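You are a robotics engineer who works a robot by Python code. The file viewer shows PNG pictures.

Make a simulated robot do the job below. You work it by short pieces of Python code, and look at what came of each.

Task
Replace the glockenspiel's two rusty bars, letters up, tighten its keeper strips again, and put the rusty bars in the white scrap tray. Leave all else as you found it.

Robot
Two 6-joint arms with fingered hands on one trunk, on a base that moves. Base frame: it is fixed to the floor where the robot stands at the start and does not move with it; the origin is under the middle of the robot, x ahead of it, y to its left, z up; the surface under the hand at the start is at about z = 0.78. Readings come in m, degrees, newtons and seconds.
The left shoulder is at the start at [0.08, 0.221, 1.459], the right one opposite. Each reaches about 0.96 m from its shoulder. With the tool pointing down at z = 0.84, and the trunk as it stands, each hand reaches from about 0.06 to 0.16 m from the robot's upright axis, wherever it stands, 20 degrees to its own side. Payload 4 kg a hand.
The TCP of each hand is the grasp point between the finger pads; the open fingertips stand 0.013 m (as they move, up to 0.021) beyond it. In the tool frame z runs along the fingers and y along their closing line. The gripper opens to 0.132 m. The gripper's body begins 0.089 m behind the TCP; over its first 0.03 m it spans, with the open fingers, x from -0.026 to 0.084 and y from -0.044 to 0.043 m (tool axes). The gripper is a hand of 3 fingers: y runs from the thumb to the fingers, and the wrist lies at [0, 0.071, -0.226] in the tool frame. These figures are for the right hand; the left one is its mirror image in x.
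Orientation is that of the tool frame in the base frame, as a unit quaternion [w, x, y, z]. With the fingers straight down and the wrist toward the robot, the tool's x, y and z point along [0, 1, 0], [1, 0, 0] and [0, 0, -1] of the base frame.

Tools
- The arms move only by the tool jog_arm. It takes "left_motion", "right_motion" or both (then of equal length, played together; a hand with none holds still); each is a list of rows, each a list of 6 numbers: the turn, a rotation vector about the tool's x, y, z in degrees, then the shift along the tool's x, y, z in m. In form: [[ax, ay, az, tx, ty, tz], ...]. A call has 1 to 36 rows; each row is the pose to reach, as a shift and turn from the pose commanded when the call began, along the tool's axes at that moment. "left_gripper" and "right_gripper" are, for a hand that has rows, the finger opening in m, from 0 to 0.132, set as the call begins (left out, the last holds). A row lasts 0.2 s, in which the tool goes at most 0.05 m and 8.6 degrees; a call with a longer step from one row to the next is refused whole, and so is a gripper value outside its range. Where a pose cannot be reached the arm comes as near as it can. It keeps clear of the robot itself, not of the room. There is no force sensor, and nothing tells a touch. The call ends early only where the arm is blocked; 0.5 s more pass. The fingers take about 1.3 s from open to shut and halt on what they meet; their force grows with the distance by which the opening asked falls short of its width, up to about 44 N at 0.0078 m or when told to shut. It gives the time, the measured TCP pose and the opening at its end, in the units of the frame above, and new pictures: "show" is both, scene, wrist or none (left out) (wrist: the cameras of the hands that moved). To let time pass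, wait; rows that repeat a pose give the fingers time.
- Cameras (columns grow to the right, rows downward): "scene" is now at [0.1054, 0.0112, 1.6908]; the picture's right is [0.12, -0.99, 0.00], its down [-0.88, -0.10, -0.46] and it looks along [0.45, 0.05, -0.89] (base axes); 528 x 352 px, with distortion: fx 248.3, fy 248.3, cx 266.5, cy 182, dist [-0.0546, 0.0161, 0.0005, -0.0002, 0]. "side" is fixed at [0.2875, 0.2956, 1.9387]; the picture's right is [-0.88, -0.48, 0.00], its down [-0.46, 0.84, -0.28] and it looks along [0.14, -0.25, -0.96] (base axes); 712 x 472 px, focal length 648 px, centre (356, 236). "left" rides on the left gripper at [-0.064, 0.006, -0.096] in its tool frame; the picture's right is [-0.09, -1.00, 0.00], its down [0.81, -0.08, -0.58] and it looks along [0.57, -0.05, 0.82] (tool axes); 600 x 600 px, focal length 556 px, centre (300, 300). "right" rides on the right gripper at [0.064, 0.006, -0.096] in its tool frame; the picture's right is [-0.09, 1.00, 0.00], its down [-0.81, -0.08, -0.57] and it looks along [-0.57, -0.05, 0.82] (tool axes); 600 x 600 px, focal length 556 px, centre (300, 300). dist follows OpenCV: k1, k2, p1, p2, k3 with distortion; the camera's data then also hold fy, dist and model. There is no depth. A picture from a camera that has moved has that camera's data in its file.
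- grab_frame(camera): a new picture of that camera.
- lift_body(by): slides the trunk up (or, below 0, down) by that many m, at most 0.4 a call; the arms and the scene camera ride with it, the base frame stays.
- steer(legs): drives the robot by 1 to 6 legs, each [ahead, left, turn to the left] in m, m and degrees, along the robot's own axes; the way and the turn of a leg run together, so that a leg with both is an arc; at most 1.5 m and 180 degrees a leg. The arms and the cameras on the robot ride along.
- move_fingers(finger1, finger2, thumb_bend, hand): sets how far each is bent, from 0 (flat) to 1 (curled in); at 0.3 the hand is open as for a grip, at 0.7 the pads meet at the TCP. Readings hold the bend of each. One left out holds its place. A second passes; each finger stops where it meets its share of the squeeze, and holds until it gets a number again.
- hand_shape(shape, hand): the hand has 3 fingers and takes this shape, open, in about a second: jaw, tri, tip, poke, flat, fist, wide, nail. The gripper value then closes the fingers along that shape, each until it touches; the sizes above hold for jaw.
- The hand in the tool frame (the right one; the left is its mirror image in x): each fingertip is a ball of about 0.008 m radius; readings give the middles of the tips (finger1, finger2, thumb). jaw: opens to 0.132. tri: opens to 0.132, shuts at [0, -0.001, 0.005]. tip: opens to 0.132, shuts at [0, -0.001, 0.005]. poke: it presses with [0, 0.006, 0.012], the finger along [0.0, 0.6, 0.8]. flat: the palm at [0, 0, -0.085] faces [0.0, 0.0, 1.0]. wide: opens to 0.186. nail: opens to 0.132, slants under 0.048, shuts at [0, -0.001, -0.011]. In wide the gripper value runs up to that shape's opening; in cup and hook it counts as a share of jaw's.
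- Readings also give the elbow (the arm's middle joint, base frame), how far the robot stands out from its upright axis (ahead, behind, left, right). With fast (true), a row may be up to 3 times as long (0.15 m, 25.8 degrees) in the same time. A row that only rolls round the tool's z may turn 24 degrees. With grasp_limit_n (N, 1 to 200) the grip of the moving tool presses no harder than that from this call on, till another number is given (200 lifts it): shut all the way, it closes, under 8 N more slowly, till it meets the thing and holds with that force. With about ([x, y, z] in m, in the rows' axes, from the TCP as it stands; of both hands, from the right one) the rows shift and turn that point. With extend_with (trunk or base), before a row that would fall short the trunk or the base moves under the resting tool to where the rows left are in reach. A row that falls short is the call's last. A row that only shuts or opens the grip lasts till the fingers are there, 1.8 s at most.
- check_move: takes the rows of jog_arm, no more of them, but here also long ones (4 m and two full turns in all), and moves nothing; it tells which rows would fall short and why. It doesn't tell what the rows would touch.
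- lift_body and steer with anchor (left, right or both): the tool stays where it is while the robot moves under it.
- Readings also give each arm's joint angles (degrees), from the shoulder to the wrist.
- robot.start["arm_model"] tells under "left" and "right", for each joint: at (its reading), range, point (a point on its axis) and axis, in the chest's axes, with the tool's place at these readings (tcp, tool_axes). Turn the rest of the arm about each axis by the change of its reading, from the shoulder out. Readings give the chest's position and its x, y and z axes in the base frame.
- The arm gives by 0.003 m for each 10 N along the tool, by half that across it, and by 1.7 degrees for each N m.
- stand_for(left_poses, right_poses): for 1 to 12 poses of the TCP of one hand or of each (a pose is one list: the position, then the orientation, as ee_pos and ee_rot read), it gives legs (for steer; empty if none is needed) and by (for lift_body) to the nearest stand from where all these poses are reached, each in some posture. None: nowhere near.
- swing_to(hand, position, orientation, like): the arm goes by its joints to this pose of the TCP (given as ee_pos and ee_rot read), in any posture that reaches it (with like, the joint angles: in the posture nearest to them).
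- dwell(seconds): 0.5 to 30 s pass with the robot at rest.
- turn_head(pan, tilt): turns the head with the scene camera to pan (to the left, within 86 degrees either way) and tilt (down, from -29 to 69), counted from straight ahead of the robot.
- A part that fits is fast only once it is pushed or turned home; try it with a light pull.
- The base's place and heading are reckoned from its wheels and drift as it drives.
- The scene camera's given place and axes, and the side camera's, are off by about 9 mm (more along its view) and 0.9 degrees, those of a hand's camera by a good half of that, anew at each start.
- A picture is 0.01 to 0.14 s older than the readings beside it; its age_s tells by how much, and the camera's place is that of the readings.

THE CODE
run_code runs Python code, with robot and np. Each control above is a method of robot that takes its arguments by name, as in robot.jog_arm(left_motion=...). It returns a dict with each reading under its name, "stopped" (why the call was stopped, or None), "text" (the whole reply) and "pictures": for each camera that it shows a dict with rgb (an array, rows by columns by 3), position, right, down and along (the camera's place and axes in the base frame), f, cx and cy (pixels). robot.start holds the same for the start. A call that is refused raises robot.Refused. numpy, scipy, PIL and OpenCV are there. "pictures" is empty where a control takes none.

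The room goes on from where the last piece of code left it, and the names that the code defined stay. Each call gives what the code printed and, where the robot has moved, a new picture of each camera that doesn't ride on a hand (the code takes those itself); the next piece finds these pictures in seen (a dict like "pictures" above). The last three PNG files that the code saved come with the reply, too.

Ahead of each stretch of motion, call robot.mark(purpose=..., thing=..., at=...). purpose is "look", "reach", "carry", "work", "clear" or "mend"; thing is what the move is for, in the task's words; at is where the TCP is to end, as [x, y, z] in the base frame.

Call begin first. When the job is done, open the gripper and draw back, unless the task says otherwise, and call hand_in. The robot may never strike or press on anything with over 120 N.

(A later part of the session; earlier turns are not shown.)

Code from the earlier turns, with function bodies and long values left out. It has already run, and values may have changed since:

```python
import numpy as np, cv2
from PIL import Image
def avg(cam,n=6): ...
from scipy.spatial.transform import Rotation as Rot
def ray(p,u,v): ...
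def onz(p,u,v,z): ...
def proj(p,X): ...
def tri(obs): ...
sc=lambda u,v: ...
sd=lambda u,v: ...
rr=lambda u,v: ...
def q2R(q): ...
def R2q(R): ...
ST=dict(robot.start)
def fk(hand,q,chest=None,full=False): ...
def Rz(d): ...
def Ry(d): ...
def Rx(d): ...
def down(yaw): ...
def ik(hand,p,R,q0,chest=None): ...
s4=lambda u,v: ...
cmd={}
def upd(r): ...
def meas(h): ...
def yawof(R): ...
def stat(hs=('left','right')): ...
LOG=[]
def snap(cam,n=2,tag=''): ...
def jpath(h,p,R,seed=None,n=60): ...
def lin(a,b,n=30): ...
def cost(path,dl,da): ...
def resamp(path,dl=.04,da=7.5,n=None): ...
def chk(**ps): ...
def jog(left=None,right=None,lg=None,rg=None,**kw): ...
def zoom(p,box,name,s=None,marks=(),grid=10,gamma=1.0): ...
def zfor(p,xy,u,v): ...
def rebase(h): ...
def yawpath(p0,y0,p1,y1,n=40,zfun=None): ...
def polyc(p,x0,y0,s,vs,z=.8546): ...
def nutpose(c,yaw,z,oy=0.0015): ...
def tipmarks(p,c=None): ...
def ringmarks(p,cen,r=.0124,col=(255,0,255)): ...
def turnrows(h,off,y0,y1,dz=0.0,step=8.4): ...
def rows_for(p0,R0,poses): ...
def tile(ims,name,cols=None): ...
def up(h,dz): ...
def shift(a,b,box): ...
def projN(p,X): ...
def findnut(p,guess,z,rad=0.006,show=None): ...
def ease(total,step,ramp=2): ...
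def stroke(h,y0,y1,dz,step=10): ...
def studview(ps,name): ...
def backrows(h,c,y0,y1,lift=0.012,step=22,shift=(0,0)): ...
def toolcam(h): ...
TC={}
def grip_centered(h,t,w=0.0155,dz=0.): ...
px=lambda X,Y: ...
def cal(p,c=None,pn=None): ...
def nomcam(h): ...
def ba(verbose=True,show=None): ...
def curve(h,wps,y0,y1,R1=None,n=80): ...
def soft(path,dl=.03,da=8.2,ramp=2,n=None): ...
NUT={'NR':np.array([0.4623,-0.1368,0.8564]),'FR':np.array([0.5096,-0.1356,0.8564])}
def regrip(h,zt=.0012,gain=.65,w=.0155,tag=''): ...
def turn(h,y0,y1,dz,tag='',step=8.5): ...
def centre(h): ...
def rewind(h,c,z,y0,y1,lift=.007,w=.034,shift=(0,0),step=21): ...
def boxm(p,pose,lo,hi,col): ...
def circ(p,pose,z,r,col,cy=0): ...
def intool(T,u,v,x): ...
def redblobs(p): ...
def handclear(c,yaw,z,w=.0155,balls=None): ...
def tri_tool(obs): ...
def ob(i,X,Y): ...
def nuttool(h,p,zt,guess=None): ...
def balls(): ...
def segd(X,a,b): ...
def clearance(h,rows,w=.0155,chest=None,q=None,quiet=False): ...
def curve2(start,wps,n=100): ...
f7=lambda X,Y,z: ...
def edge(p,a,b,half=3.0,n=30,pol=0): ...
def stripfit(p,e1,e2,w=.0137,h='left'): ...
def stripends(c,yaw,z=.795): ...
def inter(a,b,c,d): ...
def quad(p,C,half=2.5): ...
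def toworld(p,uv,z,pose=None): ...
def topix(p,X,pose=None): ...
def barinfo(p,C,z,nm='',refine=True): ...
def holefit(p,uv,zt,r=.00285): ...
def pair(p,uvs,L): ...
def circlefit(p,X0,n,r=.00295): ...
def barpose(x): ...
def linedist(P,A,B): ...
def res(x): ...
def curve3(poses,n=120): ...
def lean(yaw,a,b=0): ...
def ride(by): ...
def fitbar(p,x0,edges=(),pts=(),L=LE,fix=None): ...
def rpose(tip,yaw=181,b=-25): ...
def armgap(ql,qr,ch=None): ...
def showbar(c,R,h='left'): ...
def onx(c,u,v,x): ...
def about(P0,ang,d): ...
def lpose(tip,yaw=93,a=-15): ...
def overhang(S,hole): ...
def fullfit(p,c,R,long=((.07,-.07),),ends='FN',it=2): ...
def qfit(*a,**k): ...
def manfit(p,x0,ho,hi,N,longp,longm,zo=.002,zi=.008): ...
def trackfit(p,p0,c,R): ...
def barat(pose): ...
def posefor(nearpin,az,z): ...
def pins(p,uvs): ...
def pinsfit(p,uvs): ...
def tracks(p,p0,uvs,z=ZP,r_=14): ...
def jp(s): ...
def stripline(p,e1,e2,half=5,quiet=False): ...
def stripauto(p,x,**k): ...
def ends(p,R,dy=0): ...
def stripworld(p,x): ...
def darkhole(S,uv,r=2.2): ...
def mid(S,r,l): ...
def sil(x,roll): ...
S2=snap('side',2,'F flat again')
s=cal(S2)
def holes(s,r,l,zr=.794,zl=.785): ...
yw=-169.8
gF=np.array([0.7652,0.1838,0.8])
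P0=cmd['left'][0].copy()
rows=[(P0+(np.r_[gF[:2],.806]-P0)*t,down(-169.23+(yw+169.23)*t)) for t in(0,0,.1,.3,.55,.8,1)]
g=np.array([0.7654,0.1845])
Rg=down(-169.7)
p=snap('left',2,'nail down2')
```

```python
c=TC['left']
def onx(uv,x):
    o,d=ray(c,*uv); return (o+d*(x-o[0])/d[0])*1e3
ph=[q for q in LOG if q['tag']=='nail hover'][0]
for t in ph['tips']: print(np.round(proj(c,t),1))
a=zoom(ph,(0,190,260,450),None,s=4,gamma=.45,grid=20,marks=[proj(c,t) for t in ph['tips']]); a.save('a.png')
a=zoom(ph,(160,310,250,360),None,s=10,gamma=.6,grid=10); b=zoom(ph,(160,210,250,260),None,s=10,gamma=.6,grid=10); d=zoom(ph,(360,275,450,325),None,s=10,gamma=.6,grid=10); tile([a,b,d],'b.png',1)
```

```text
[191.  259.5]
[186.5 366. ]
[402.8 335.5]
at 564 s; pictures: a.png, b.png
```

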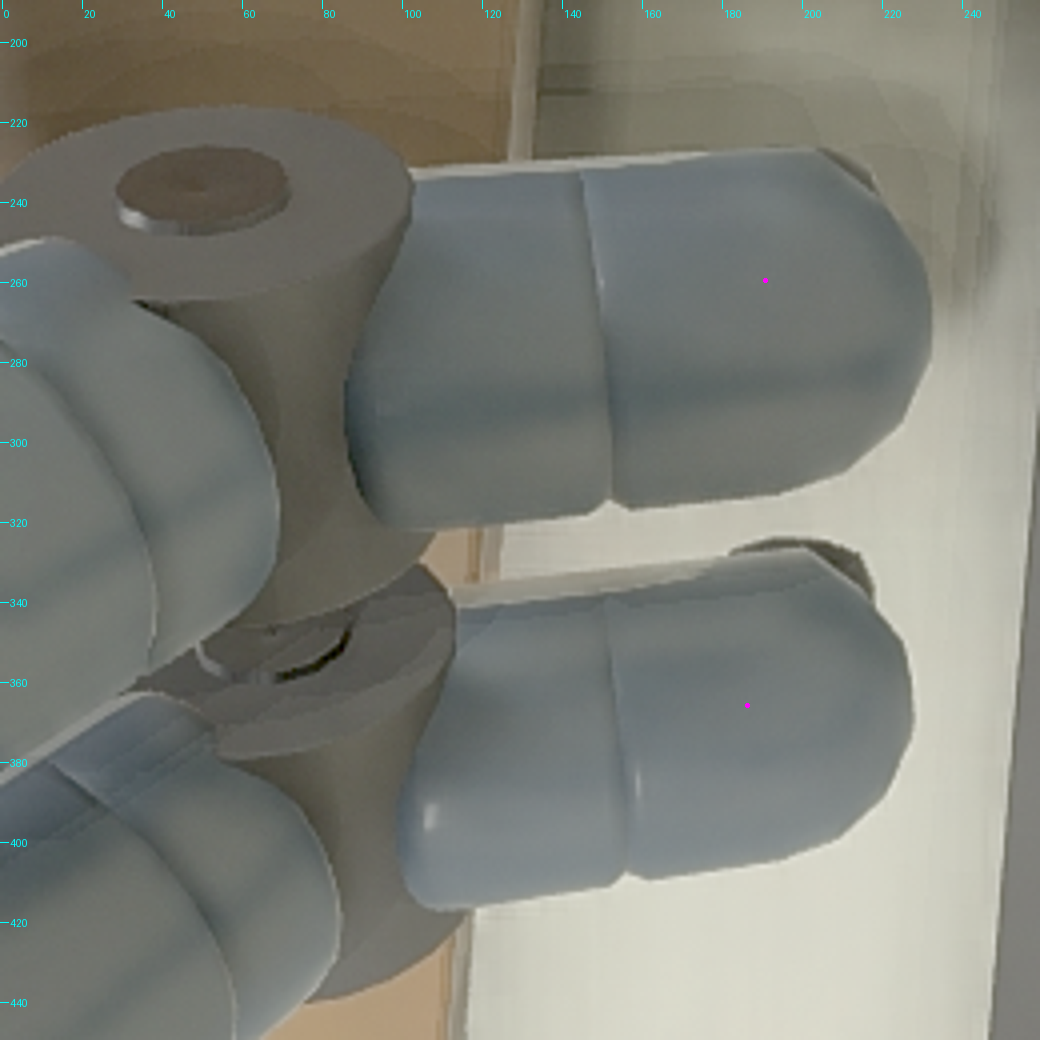

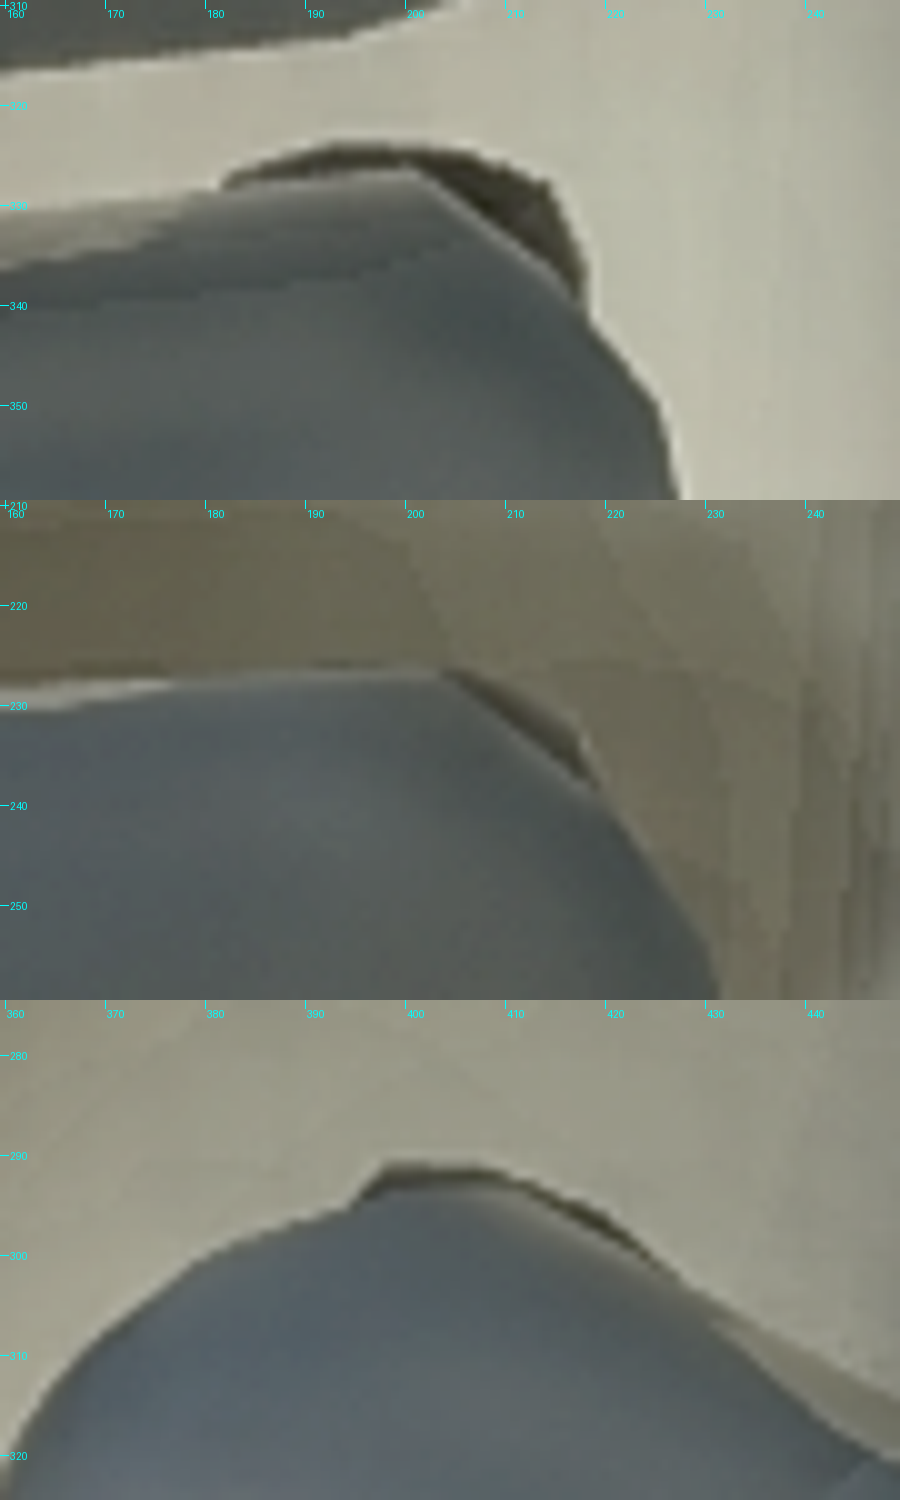

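```python
def onzt(uv,z):
    o,d=ray(c,*uv); return (o+d*(z-o[2])/d[2])*1e3
for uv in[(218,337),(214.5,328),(216.5,232),(398,291.3),(394.5,295)]:
    print(uv,np.round(onzt(uv,0.0),1),np.round(onzt(uv,-.001),1))
# ball inner extremes
for uv in[(228,368),(232.5,270),(356.5,338)]: print(uv,np.round(onzt(uv,-.0113),1))
print('knuckle',np.round(onx((50,236),-.0225),1),np.round(onx((50,236),-.021),1))
```

```text
(218, 337) [13.4 15.2  0. ] [12.6 15.1 -1. ]
(214.5, 328) [10.9 16.1  0. ] [10.1 16.  -1. ]
(216.5, 232) [-13.1  16.1   0. ] [-13.7  16.   -1. ]
(398, 291.3) [ -2.9 -22.4   0. ] [ -3.6 -22.1  -1. ]
(394.5, 295) [ -1.9 -21.9   0. ] [ -2.6 -21.6  -1. ]
(228, 368) [ 12.2  11.9 -11.3]
(232.5, 270) [-11.8  11.8 -11.3]
(356.5, 338) [  1.6 -13.3 -11.3]
knuckle [-22.5  38.5 -23. ] [-21.   39.7 -20.5]
at 564 s; pictures: none, as the robot has not moved
```

```python
jog(left=[(np.r_[g,z],Rg) for z in(.781,.783)])
jog(left=[(np.r_[g,.783],Rg)],lg=0.0,grasp_limit_n=6)
p=snap('left',2,'nail shut'); stat(['left']); print(np.round(p['tips']*1e3,1).tolist())
x=stripauto(p,[0,-.008,0,-.02],half=8)
zoom(p,(150,150,450,450),'a.png',gamma=.55,grid=20); Image.fromarray(p['rgb']).save('b.png')
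```

```text
left p [0.7658 0.1858 0.7846] yaw -169.7 z [ 0. -0. -1.] w 0.0064 bend [0.73, 0.73, 0.56] q [-4.5, 40.0, 0.0, 59.2, -11.1, -60.4, -163.0]
    meas-cmd mm [0.4 1.3 1.6] deg [0. 0. 0.]
t 566.3 chest [0.0036, -0.0002, 1.2564] base [0.0001, -0.0014, -0.0]
[[-12.3, 11.6, -10.1], [12.2, 12.5, -11.5], [-0.2, -9.8, -13.1]]
y -1.08 z -6.58 yaw -0.07 pitch -1.18 [([286.8, 10.5], [239.9, 590.3], 0.24), ([379.8, 10.9], [284.6, 590.5], 0.25)]
at 566 s; pictures: scene, side, a.png, b.png
```

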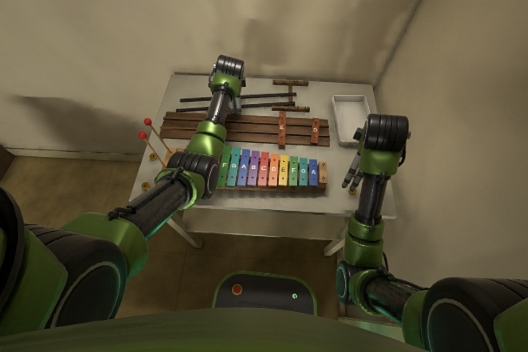

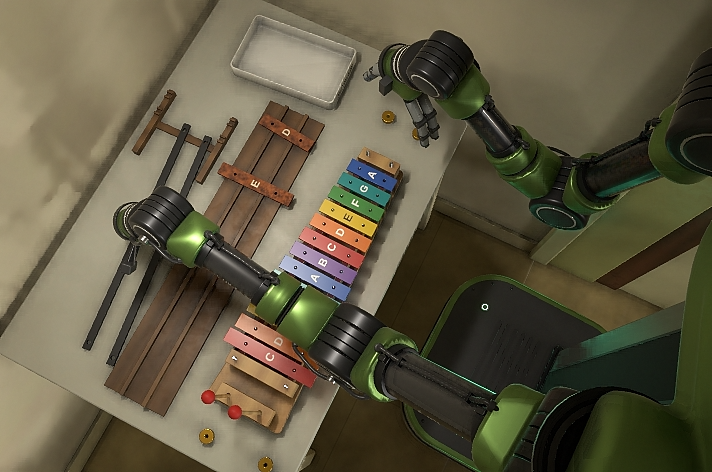

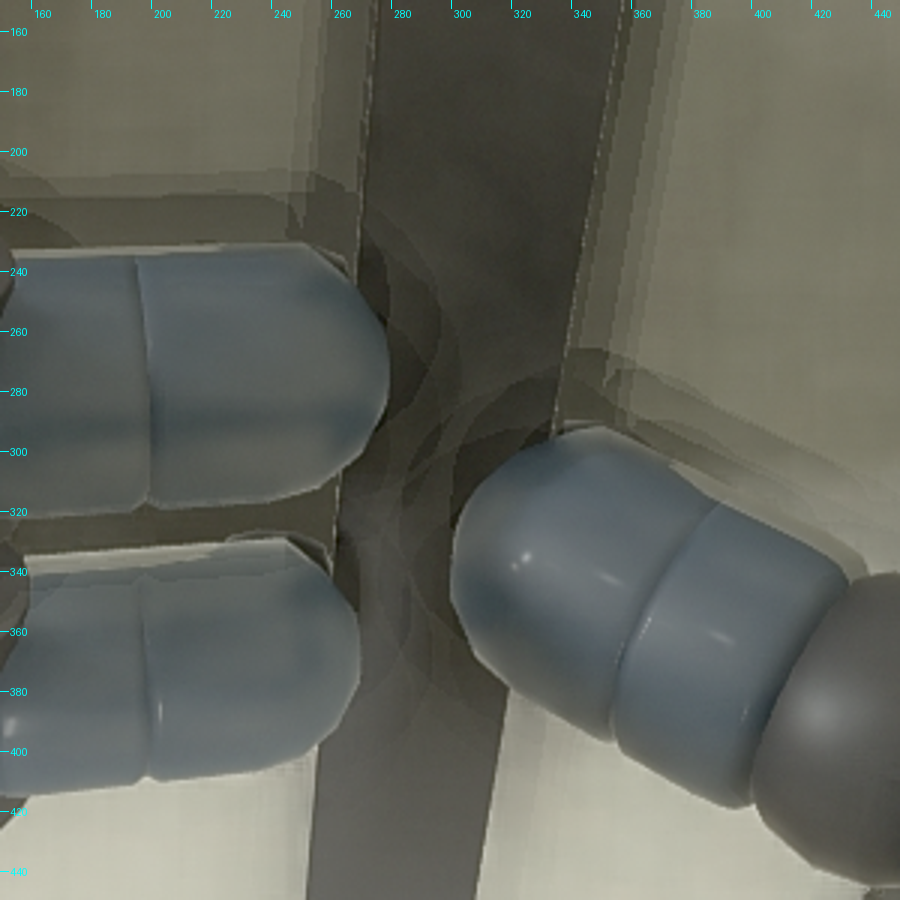

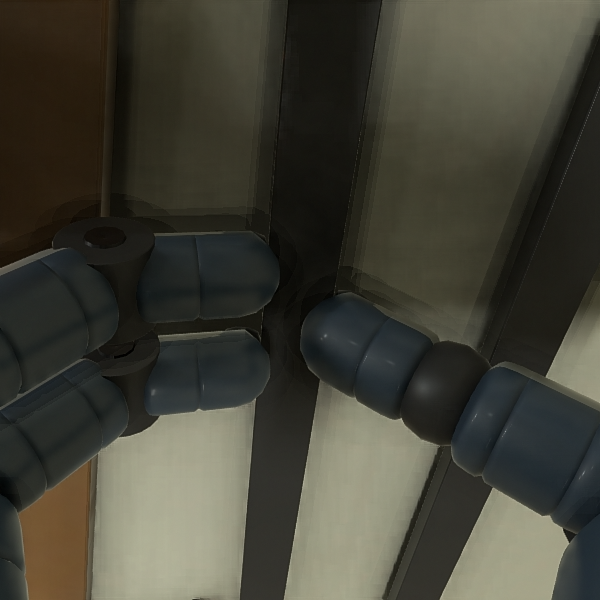

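```python
robot.mark(purpose='carry',thing='far keeper strip',at=[0.5203,0.0776,0.84])
jog(left=[(np.r_[g,z],Rg) for z in(.785,.789,.794,.798)])
p=snap('left',2,'nail lift'); stat(['left']); print(np.round(p['tips']*1e3,1).tolist())
try: x=stripauto(p,x,half=6)
except Exception as e: print(e)
zoom(p,(150,150,450,450),'a.png',gamma=.55,grid=20); Image.fromarray(p['rgb']).save('b.png')
```

```text
left p [0.7636 0.1852 0.7988] yaw -169.7 z [ 0. -0. -1.] w 0.0058 bend [0.73, 0.73, 0.57] q [-4.5, 40.0, 0.0, 61.7, -10.8, -62.9, -163.6]
    meas-cmd mm [-1.8  0.7  0.8] deg [0. 0. 0.]
t 567.8 chest [0.0048, -0.0003, 1.2561] base [0.0001, -0.0014, -0.0]
[[-12.0, 11.4, -11.3], [12.3, 10.5, -11.1], [-0.2, -9.8, -13.1]]
y -1.43 z -6.01 yaw -0.03 pitch -1.03 [([289.5, 10.2], [240.7, 590.1], 0.41), ([382.1, 10.4], [285.1, 590.1], 0.13)]
at 568 s; pictures: scene, side, a.png, b.png
```

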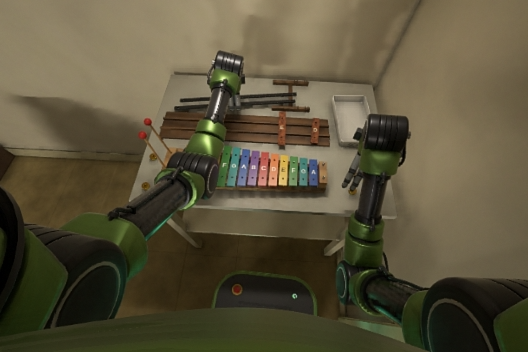

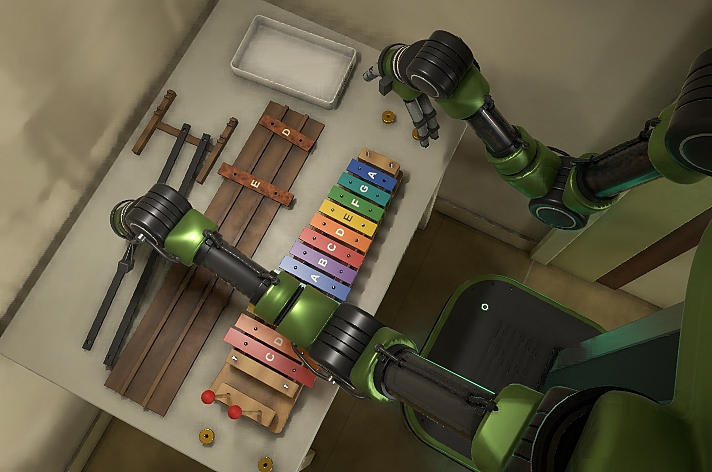

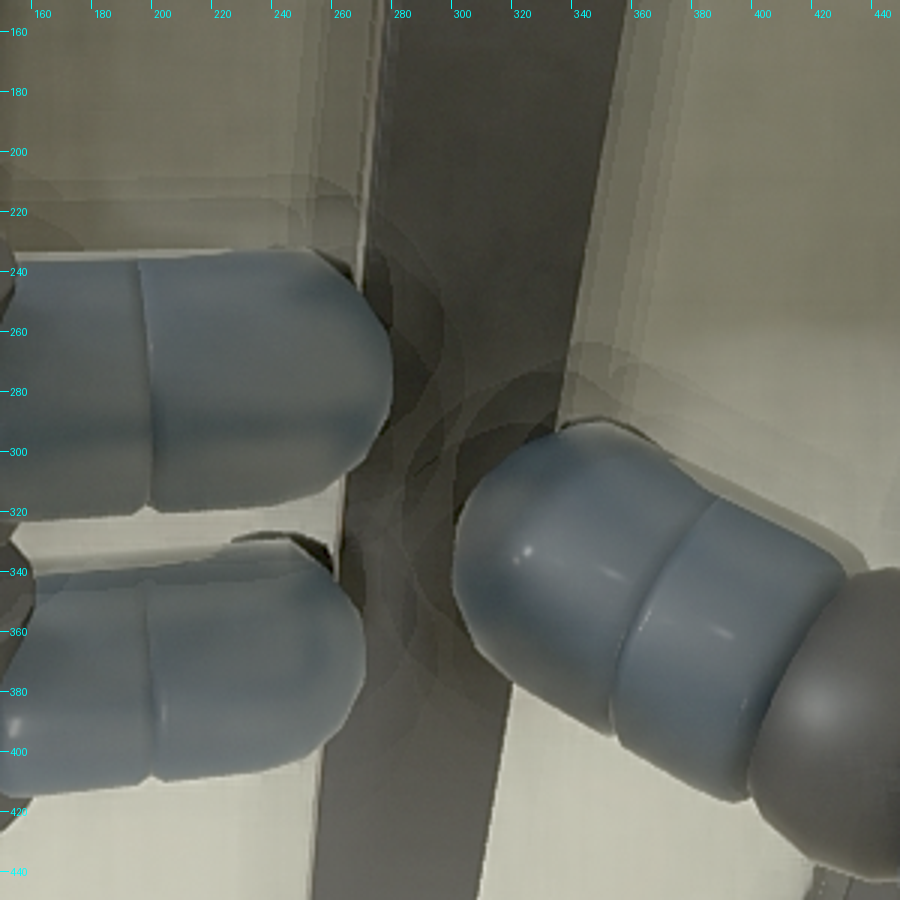

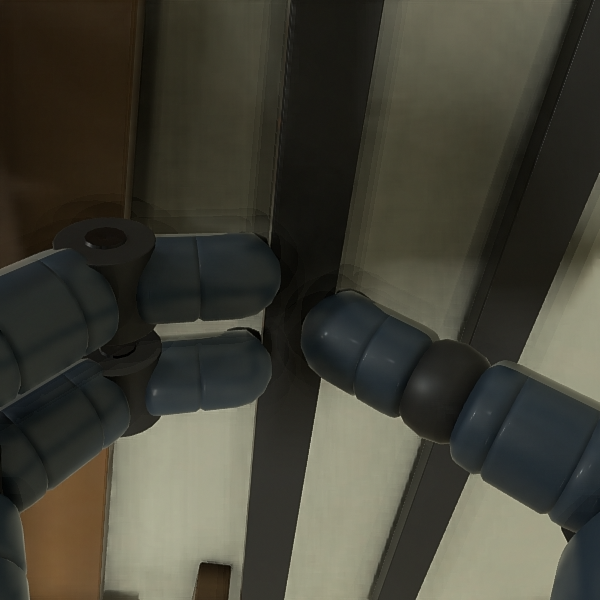

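```python
import time
time.sleep(2.0)
p2=snap('left',2,'nail lift b'); x2=stripauto(p2,x,half=3); print(p2.get('time'),ST['time'])
S3=snap('side',2,'F in nails')
a=zoom(S3,(185,115,225,155),None,s=14,grid=5,gamma=.7); b=zoom(S3,(88,335,128,375),None,s=14,grid=5,gamma=.7); tile([a,b],'a.png',2)
pr=snap('right',2,'Ro2'); Image.fromarray(pr['rgb']).save('b.png')
```

```text
y -1.42 z -6.01 yaw -0.02 pitch -1.05 [([289.5, 10.0], [240.7, 590.0], 0.53), ([382.2, 10.0], [285.1, 590.0], 0.13)]
None 567.8
at 568 s; pictures: a.png, b.png
```

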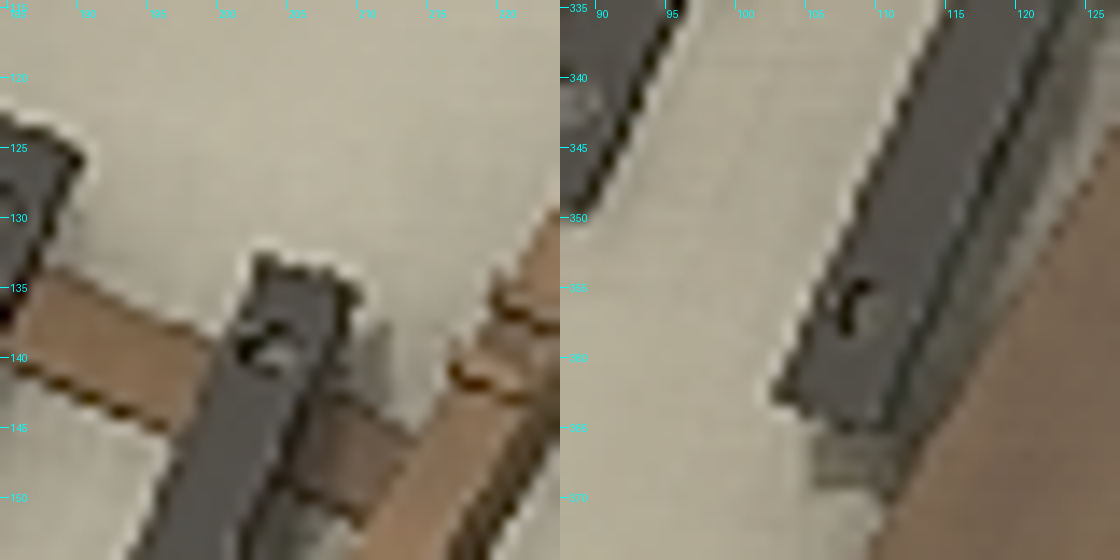

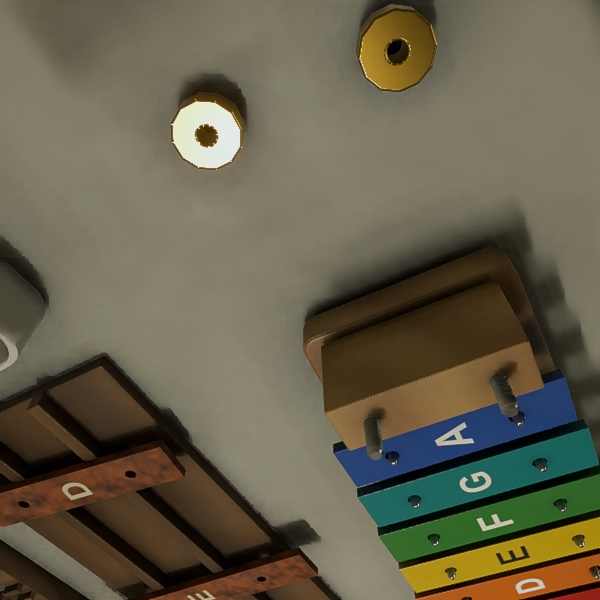

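```python
xr=stripauto(LOG[149],[0,.001,0,0],half=8)
cF,dF=stripworld(LOG[149],xr); print(cF,dF,np.degrees(np.arctan2(dF[1],dF[0])))
dS=np.array(NUT['FR'][:2])-NUT['FL'][:2]; print('studs az',np.degrees(np.arctan2(dS[1],dS[0])),(np.array(NUT['FR'])+NUT['FL'])/2)
def strippose(c,az,ztop,slope,x,along=0.0,bias=.0018,roll=0):
    """hand pose that puts the held strip's middle at c, azimuth az, its top at ztop; slope: right end up, deg"""
    a,s=np.radians([az,slope]); d=np.array([np.cos(a)*np.cos(s),np.sin(a)*np.cos(s),np.sin(s)])
    z=np.array([0,0,-1.]); z-=d*(z@d); z/=np.linalg.norm(z); W=np.c_[d,np.cross(z,d),z]@Rot.from_rotvec([np.radians(roll),0,0]).as_matrix()
    e=np.array([1,x[2],x[3]]); e/=np.linalg.norm(e); z=np.array([0,0,1.]); z-=e*(z@e); z/=np.linalg.norm(z); T=np.c_[e,np.cross(z,e),z]
    R=W@T.T; return np.r_[c[:2],ztop]-R@[along,x[0],x[1]+bias],R
azF=np.degrees(np.arctan2(dF[1],dF[0])); mF=(cF+dF*((.0793-cF[1])/dF[1]))[:2]
xs=x2.copy()
H=strippose(mF,azF,.8665,-.5,xs,along=-.0005); print(H[0],yawof(H[1]),H[1][:,0])
P0,R0_=cmd['left']
path=curve3([(P0,R0_),(P0+[-.002,-.002,.022],R0_),(np.array([.72,.145,.858]),down(-173)),(np.array([.62,.092,.876]),strippose(mF,azF+2.5,.87,0,xs)[1]),(H[0]+[.02,0,.012],H[1]),H])
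rows=soft(path,dl=.022,da=4,ramp=4); print(len(rows))
qs=clearance('left',rows,w=.01,quiet=True); print(np.round(qs[-1]), armgap(qs[-1],np.array(ST['right_joint angles']))); chk(left=rows)
for pp,R in rows[::2]: print(np.round(pp,3),[np.round(e,3) for e in ends(pp,R)])
```

```text
y 0.32 z 1.10 yaw 0.17 pitch -1.70 [([279.7, 9.9], [234.2, 589.8], 0.58), ([365.3, 9.6], [276.0, 589.9], 0.21)]
[0.52   0.0776 0.8444] [-0.033  -0.999   0.0297] -91.88934494467003
studs az -92.23531756973772 [0.518  0.0796 0.8564]
[0.5186 0.079  0.8623] 178.0884812689591 [-0.0333 -0.9991 -0.0271]
19
worst mm 112.5 ('fore', 0) ik err 0.0
[ -21.   11.    0.  119.  -13.  -92. -166.] (0.149, 'wrist', 'wrist')
every row is in reach
left fingertips at the last pose, as now bent (base frame): [[0.506, 0.092, 0.872], [0.506, 0.068, 0.871], [0.527, 0.079, 0.874]]
[0.765 0.184 0.802] [array([ 0.806, -0.04 ,  0.802]), array([0.724, 0.409, 0.802])]
[0.763 0.182 0.823] [array([ 0.803, -0.043,  0.823]), array([0.723, 0.407, 0.823])]
[0.742 0.163 0.847] [array([ 0.775, -0.064,  0.847]), array([0.709, 0.389, 0.847])]
[0.711 0.139 0.861] [array([ 0.736, -0.089,  0.861]), array([0.686, 0.366, 0.862])]
[0.676 0.116 0.87 ] [array([ 0.692, -0.112,  0.868]), array([0.66 , 0.344, 0.872])]
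[0.639 0.098 0.875] [array([ 0.646, -0.13 ,  0.872]), array([0.632, 0.326, 0.879])]
[0.598 0.087 0.876] [array([ 0.598, -0.142,  0.871]), array([0.599, 0.315, 0.881])]
[0.557 0.08  0.875] [array([ 0.552, -0.148,  0.869]), array([0.562, 0.308, 0.881])]
[0.529 0.079 0.87 ] [array([ 0.521, -0.149,  0.864]), array([0.536, 0.307, 0.876])]
[0.519 0.079 0.862] [array([ 0.511, -0.149,  0.856]), array([0.526, 0.307, 0.868])]
at 568 s; pictures: scene, side
```

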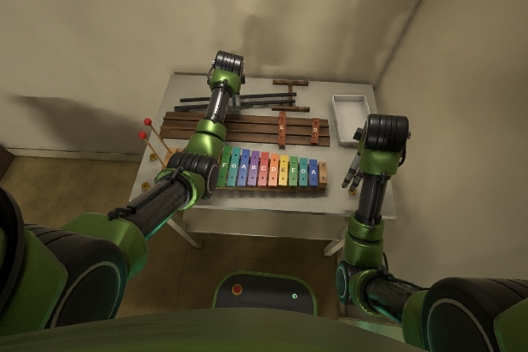

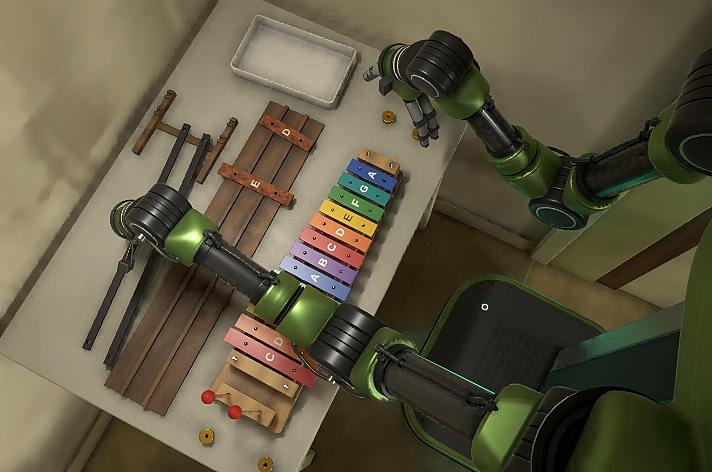

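```python
azF=-91.95; mF=np.array([.5196,.0793])
H=strippose(mF,azF,.868,-.3,xs,along=-.0005)
path=curve3([(P0,R0_),(P0+[-.002,-.002,.022],R0_),(np.array([.72,.145,.858]),down(-173)),(np.array([.62,.092,.877]),strippose(mF,azF+2.5,.87,0,xs)[1]),(H[0]+[.02,0,.011],H[1]),H])
rows=soft(path,dl=.022,da=4,ramp=4)
robot.mark(purpose='carry',thing='far keeper strip',at=[.5182,.079,.839])
jog(left=rows)
p=snap('left',2,'F hover'); pr=snap('right',2,'F hover'); S=snap('side',3,'F hover'); stat(['left']); print(np.round(p['tips']*1e3,1).tolist())
x=stripauto(p,xs,half=5)
Image.fromarray(p['rgb']).save('a.png'); zoom(pr,(300,370,460,530),'b.png',gamma=.7,grid=10)
a=zoom(S,(347,134,387,174),None,s=14,grid=5,gamma=.7); b=zoom(S,(214,338,254,378),None,s=14,grid=5,gamma=.7)
a0=zoom(S3,(347,134,387,174),None,s=14,grid=5,gamma=.7); b0=zoom(S3,(214,338,254,378),None,s=14,grid=5,gamma=.7); tile([a,b,a0,b0],'c.png',2)
```

```text
left p [0.5182 0.0792 0.8624] yaw 177.9 z [ 0.0048  0.0324 -0.9995] w 0.0062 bend [0.73, 0.73, 0.57] q [-21.9, 10.8, 0.0, 119.8, -14.1, -92.3, -166.3]
    meas-cmd mm [ 0.   0.3 -1.4] deg [ 0.5 -0.2 -0.1]
t 571.9 chest [0.0027, 0.0005, 1.2569] base [0.0001, -0.0014, -0.0]
[[-11.9, 12.4, -9.9], [11.9, 12.3, -10.7], [-0.2, -9.8, -13.1]]
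y -1.05 z -5.47 yaw -0.15 pitch -3.66 [([286.3, 9.7], [240.2, 590.0], 0.29), ([376.1, 9.0], [286.6, 590.2], 0.17)]
at 572 s; pictures: scene, side, a.png, b.png, c.png
```

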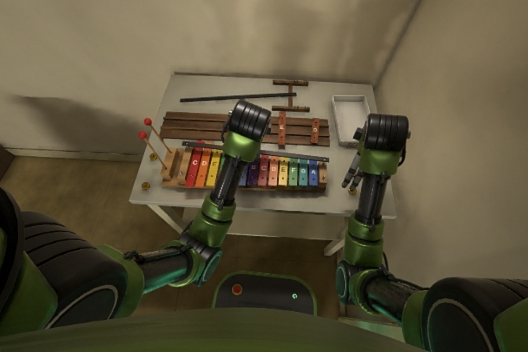

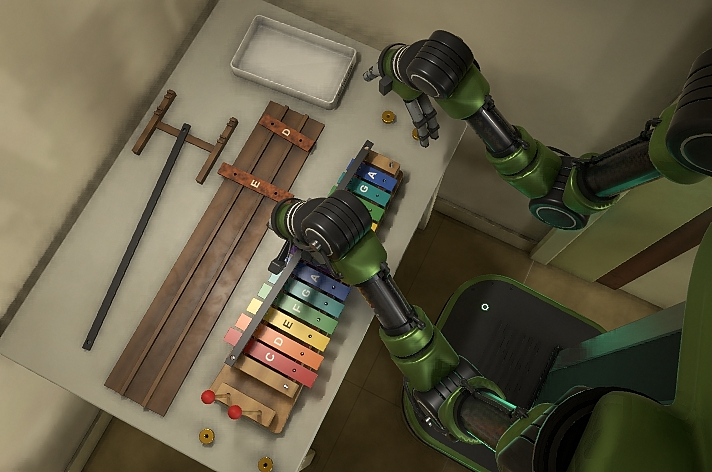

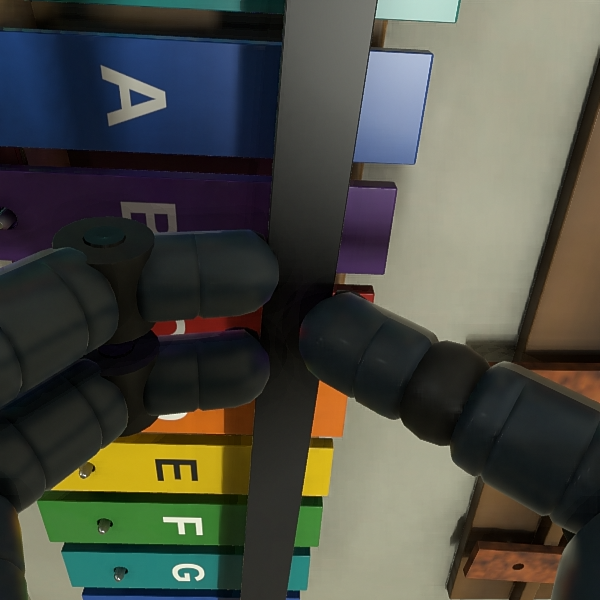

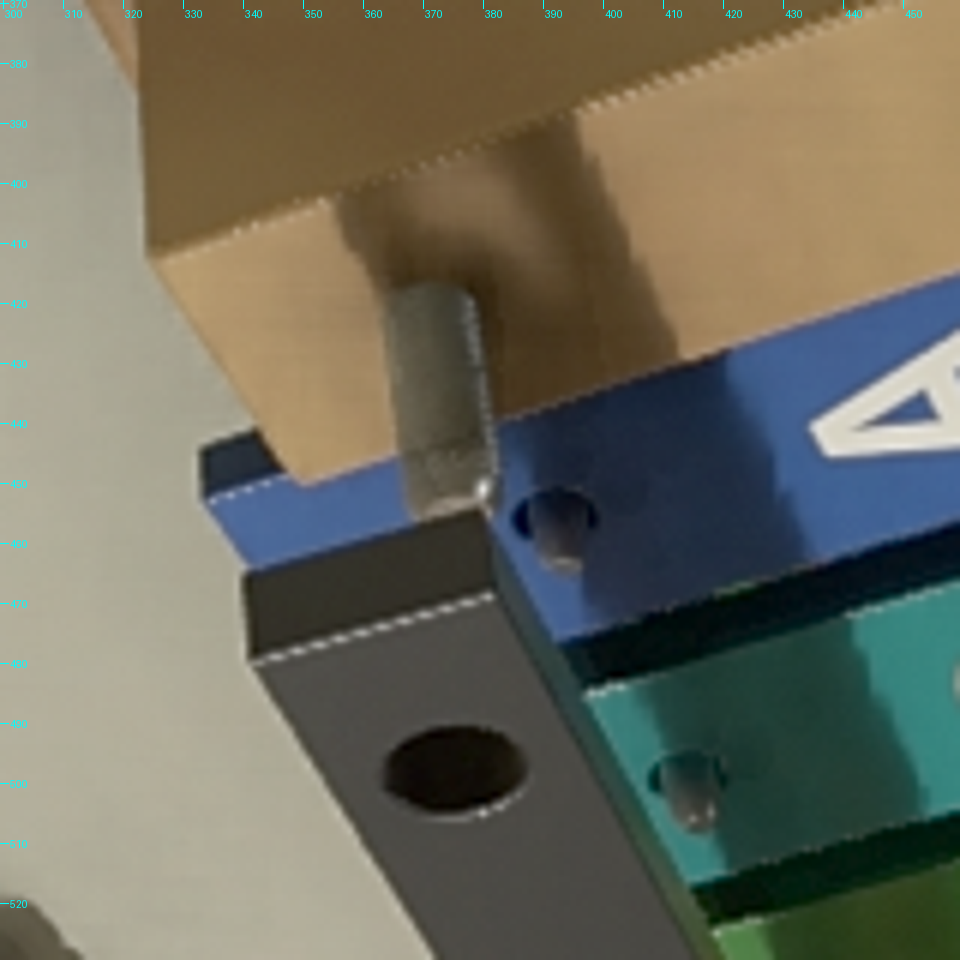

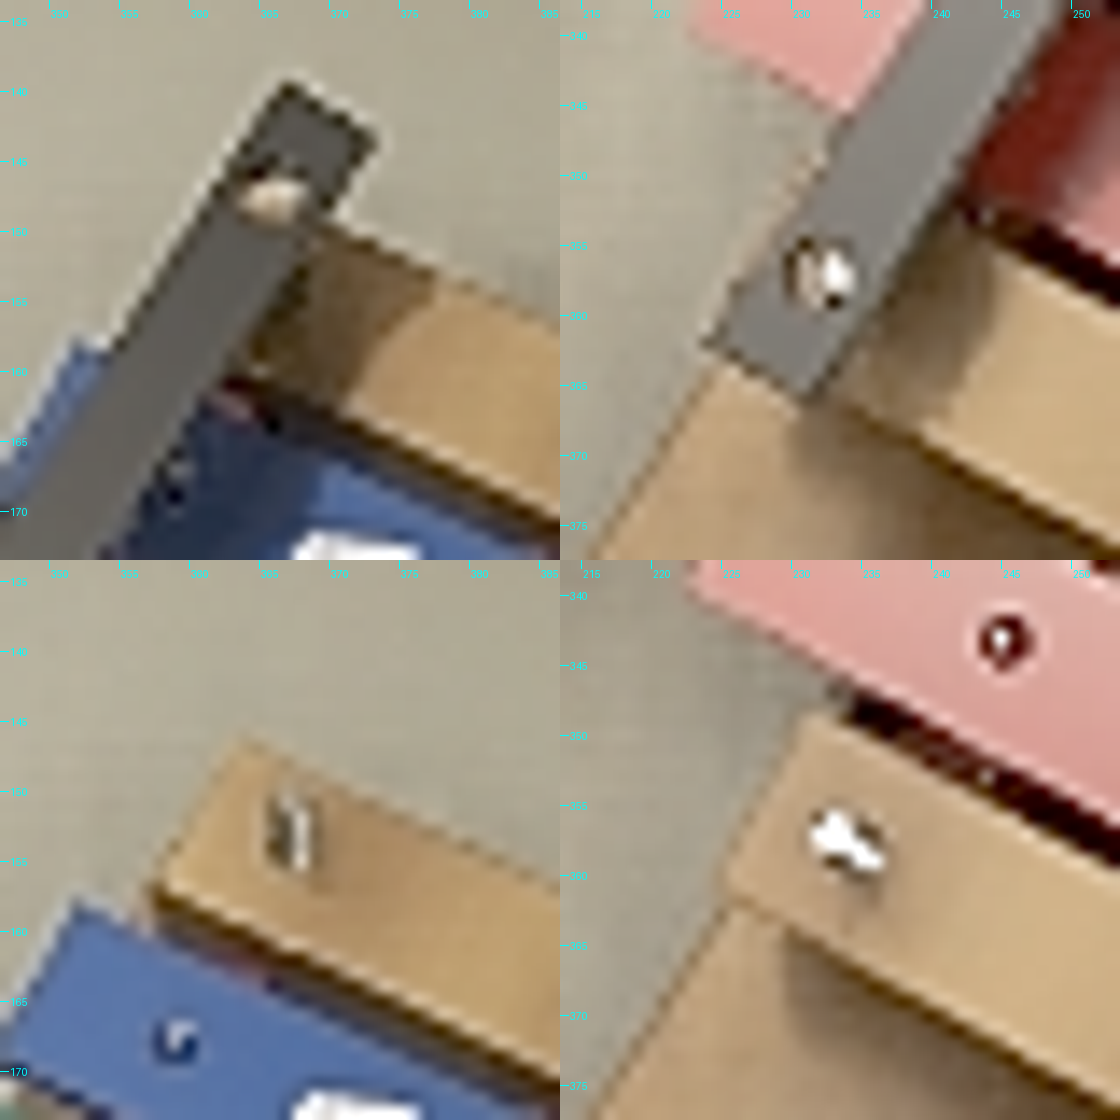

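```python
s=cal(S)
print('stud base',toworld(pr,(371.2,421),.837),'stud tip',toworld(pr,(375,451.5),.8535))
for z in(.864,.868,.872,.876,.88):
    A,B=toworld(pr,(341,479.7),z),toworld(pr,(381.5,468.5),z); h_=toworld(pr,(375.3,497.6),z); hd=np.linalg.norm(toworld(pr,(363.5,498),z)-toworld(pr,(387,497),z))
    print(z,'w %.1f hole %.1f'%(np.linalg.norm(A-B)*1e3,hd*1e3),np.round(h_,4),'side',np.round(onz(s,365.3,147.3,z)-onz(s,366.2,151.3,.8535)+toworld(pr,(375,451.5),.8535),4))
print('left stud tip',onz(s,232.2,356.7,.8535),'base',onz(s,235,358.5,.837))
for z in(.854,.858,.862,.866): print(z,np.round(onz(s,231.3,357,z),4))
print('right stud tip',onz(s,366.2,151.3,.8535),'base',onz(s,366.8,154.8,.837))
a=zoom(S,(221,347,243,369),None,s=24,grid=2,gamma=1.2); b=zoom(S3,(221,347,243,369),None,s=24,grid=2,gamma=1.2); tile([a,b],'a.png')
sc=snap('scene',3,'F hover'); zoom(sc,(160,120,350,200),'b.png',gamma=.7)
```

```text
stud base [ 0.5096 -0.1329  0.837 ] stud tip [ 0.5091 -0.1354  0.8535]
0.864 w 14.4 hole 8.1 [ 0.5141 -0.1251  0.864 ] side [ 0.5121 -0.1373  0.864 ]
0.868 w 13.9 hole 7.8 [ 0.5125 -0.1306  0.868 ] side [ 0.5112 -0.1357  0.868 ]
0.872 w 13.4 hole 7.6 [ 0.5109 -0.136   0.872 ] side [ 0.5104 -0.134   0.872 ]
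0.876 w 12.9 hole 7.3 [ 0.5093 -0.1415  0.876 ] side [ 0.5095 -0.1324  0.876 ]
0.88 w 12.4 hole 7.0 [ 0.5077 -0.147   0.88  ] side [ 0.5087 -0.1308  0.88  ]
left stud tip [0.527  0.2955 0.8535] base [0.525  0.2957 0.837 ]
0.854 [0.5279 0.2966 0.854 ]
0.858 [0.527  0.2966 0.858 ]
0.862 [0.5262 0.2966 0.862 ]
0.866 [0.5253 0.2966 0.866 ]
right stud tip [ 0.5107 -0.1337  0.8535] base [ 0.5098 -0.1347  0.837 ]
at 572 s; pictures: a.png, b.png
```

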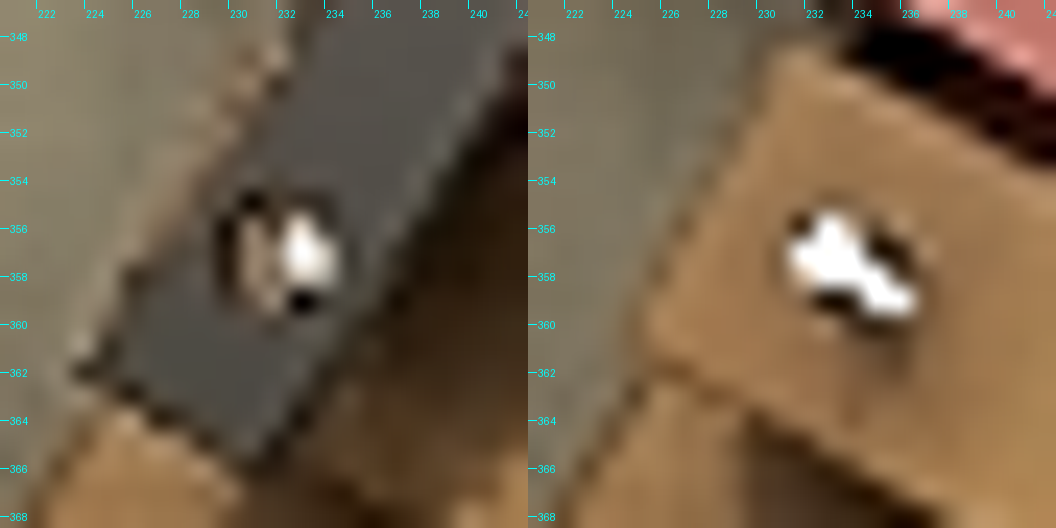

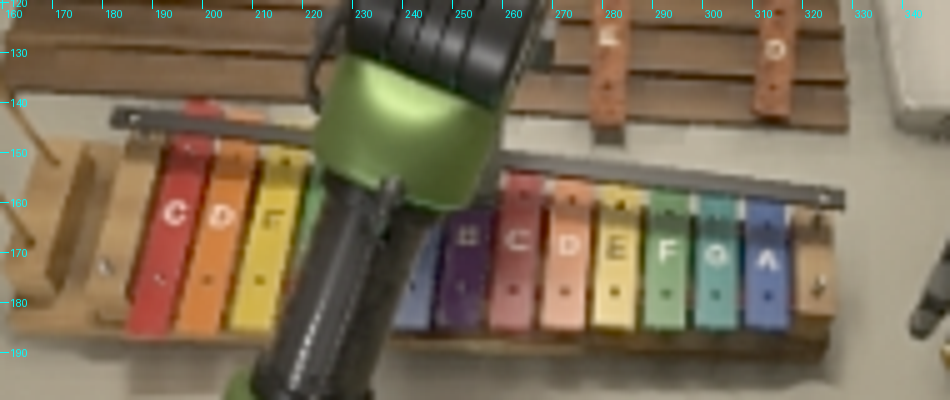

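```python
def adj(h,dx=0,dy=0,dz=0,daz=0,dsl=0,about=0.0,pose=None):
    """shift; turn about z by daz; raise the strip's right end by dsl degrees; pivot 'about' m along tool x"""
    pp,R=cmd[h] if pose is None else pose
    piv=pp+R@[about,0,0]; ax=np.cross(R[:,0],[0,0,1.]); ax/=np.linalg.norm(ax)
    Q=Rz(daz)@Rot.from_rotvec(ax*np.radians(dsl)).as_matrix()
    return piv+Q@(pp-piv)+[dx,dy,dz],Q@R
A=adj('left',dx=-.0007,dy=-.001,daz=-.27)
B=adj('left',dz=-.0035,pose=A); C=adj('left',dz=-.007,pose=A)
print(adj('left',dsl=1)[1][:,0],cmd['left'][1][:,0])
jog(left=[A,B,C])
def both(tag):
    global p,pr,S,x
    p=snap('left',2,tag); pr=snap('right',2,tag); S=snap('side',3,tag); stat(['left']); print(np.round(p['tips']*1e3,1).tolist())
    x=stripauto(p,x,half=5)
both('F left in')
zoom(pr,(300,370,460,530),'b.png',gamma=.7,grid=10)
a=zoom(S,(355,139,377,161),None,s=24,grid=2,gamma=.8); b=zoom(S,(221,347,243,369),None,s=24,grid=2,gamma=1.2); tile([a,b],'a.png')
```

```text
[-0.0344 -0.9994 -0.0061] [-0.0344 -0.9991 -0.0236]
left p [0.5162 0.0785 0.856 ] yaw 178.0 z [ 0.0034  0.0339 -0.9994] w 0.0062 bend [0.73, 0.73, 0.57] q [-22.2, 10.1, 0.0, 119.4, -14.3, -91.4, -165.9]
    meas-cmd mm [-1.3  0.6 -0.8] deg [ 0.6 -0.2  0.2]
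t 572.9 chest [0.0027, 0.0005, 1.2569] base [0.0001, -0.0014, -0.0]
[[-11.9, 12.4, -9.9], [11.9, 12.3, -10.7], [-0.2, -9.8, -13.1]]
y -1.03 z -5.62 yaw -0.14 pitch -3.29 [([286.2, 10.0], [240.1, 590.0], 0.25), ([376.4, 10.1], [286.2, 589.9], 0.14)]
at 573 s; pictures: scene, side, b.png, a.png
```

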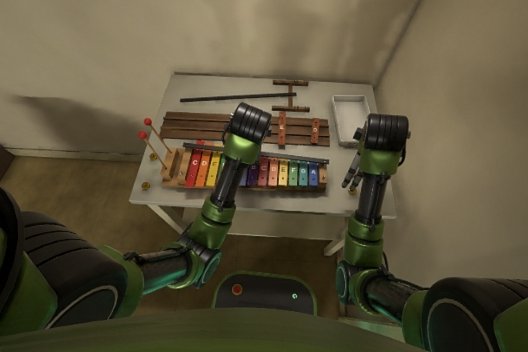

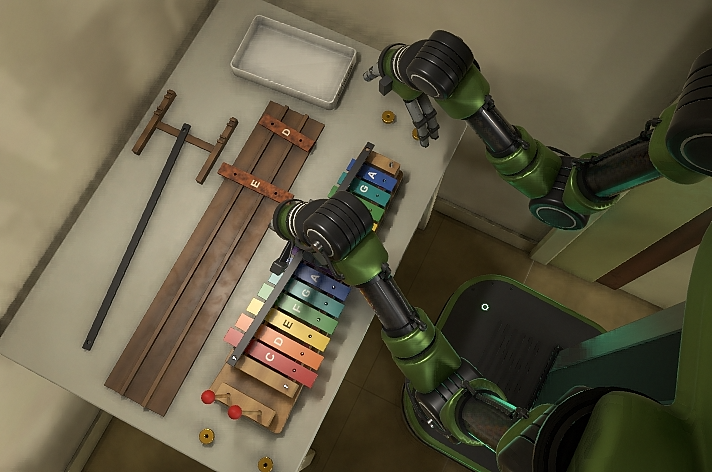

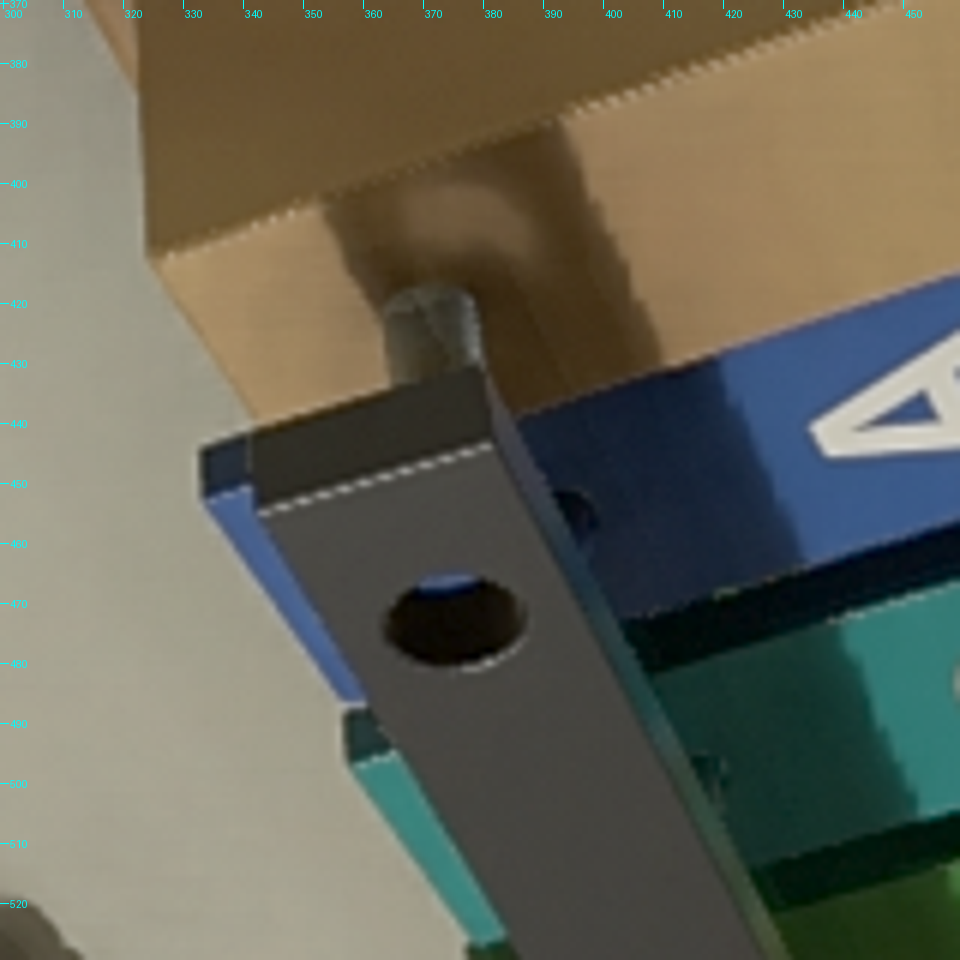

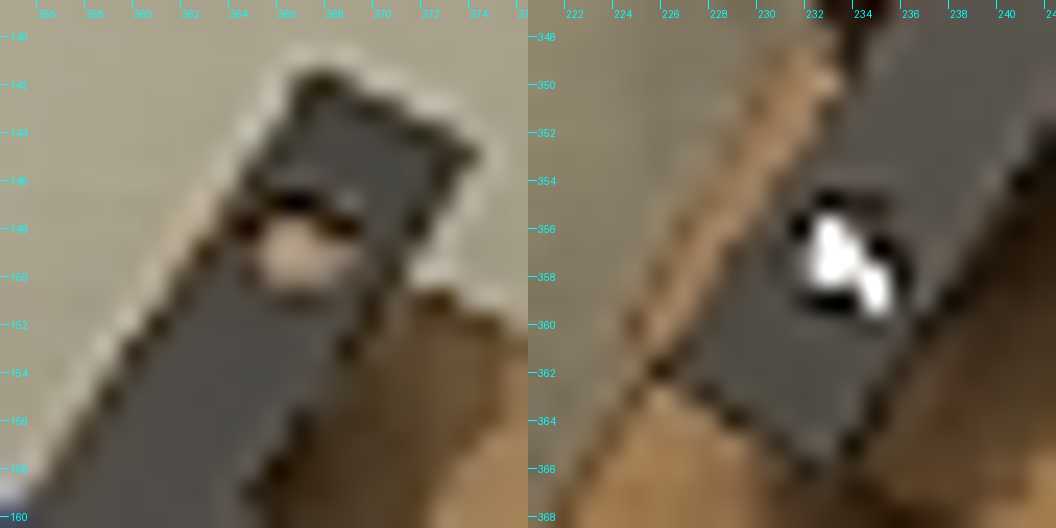

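```python
s=cal(S)
for z in(.860,.862,.864,.866):
    A,B=toworld(pr,(342.3,454.8),z),toworld(pr,(381.5,443.7),z); h_=toworld(pr,(375.3,473),z)
    print(z,'w %.1f'%(np.linalg.norm(A-B)*1e3),np.round(h_,4),'side',np.round(onz(s,366.7,148.8,z)-onz(s,366.2,151.3,.8535)+toworld(pr,(375,451.5),.8535),4))
for z in(.85,.854,.858): print(z,np.round(onz(s,233.6,357.2,z),4))
for z in(.8535,.858,.863): print(z,topix(pr,[.5091,-.1354,z]))
```

```text
0.86 w 13.8 [ 0.5108 -0.1325  0.86  ] side [ 0.5093 -0.1375  0.86  ]
0.862 w 13.6 [ 0.5101 -0.1351  0.862 ] side [ 0.5089 -0.1367  0.862 ]
0.864 w 13.3 [ 0.5093 -0.1376  0.864 ] side [ 0.5084 -0.1359  0.864 ]
0.866 w 13.1 [ 0.5086 -0.1401  0.866 ] side [ 0.508  -0.1351  0.866 ]
0.85 [0.5253 0.295  0.85  ]
0.854 [0.5244 0.295  0.854 ]
0.858 [0.5236 0.295  0.858 ]
0.8535 [374.8626 451.5253]
0.858 [376.302  461.9823]
0.863 [377.968  474.0857]
at 573 s; pictures: none, as the robot has not moved
```

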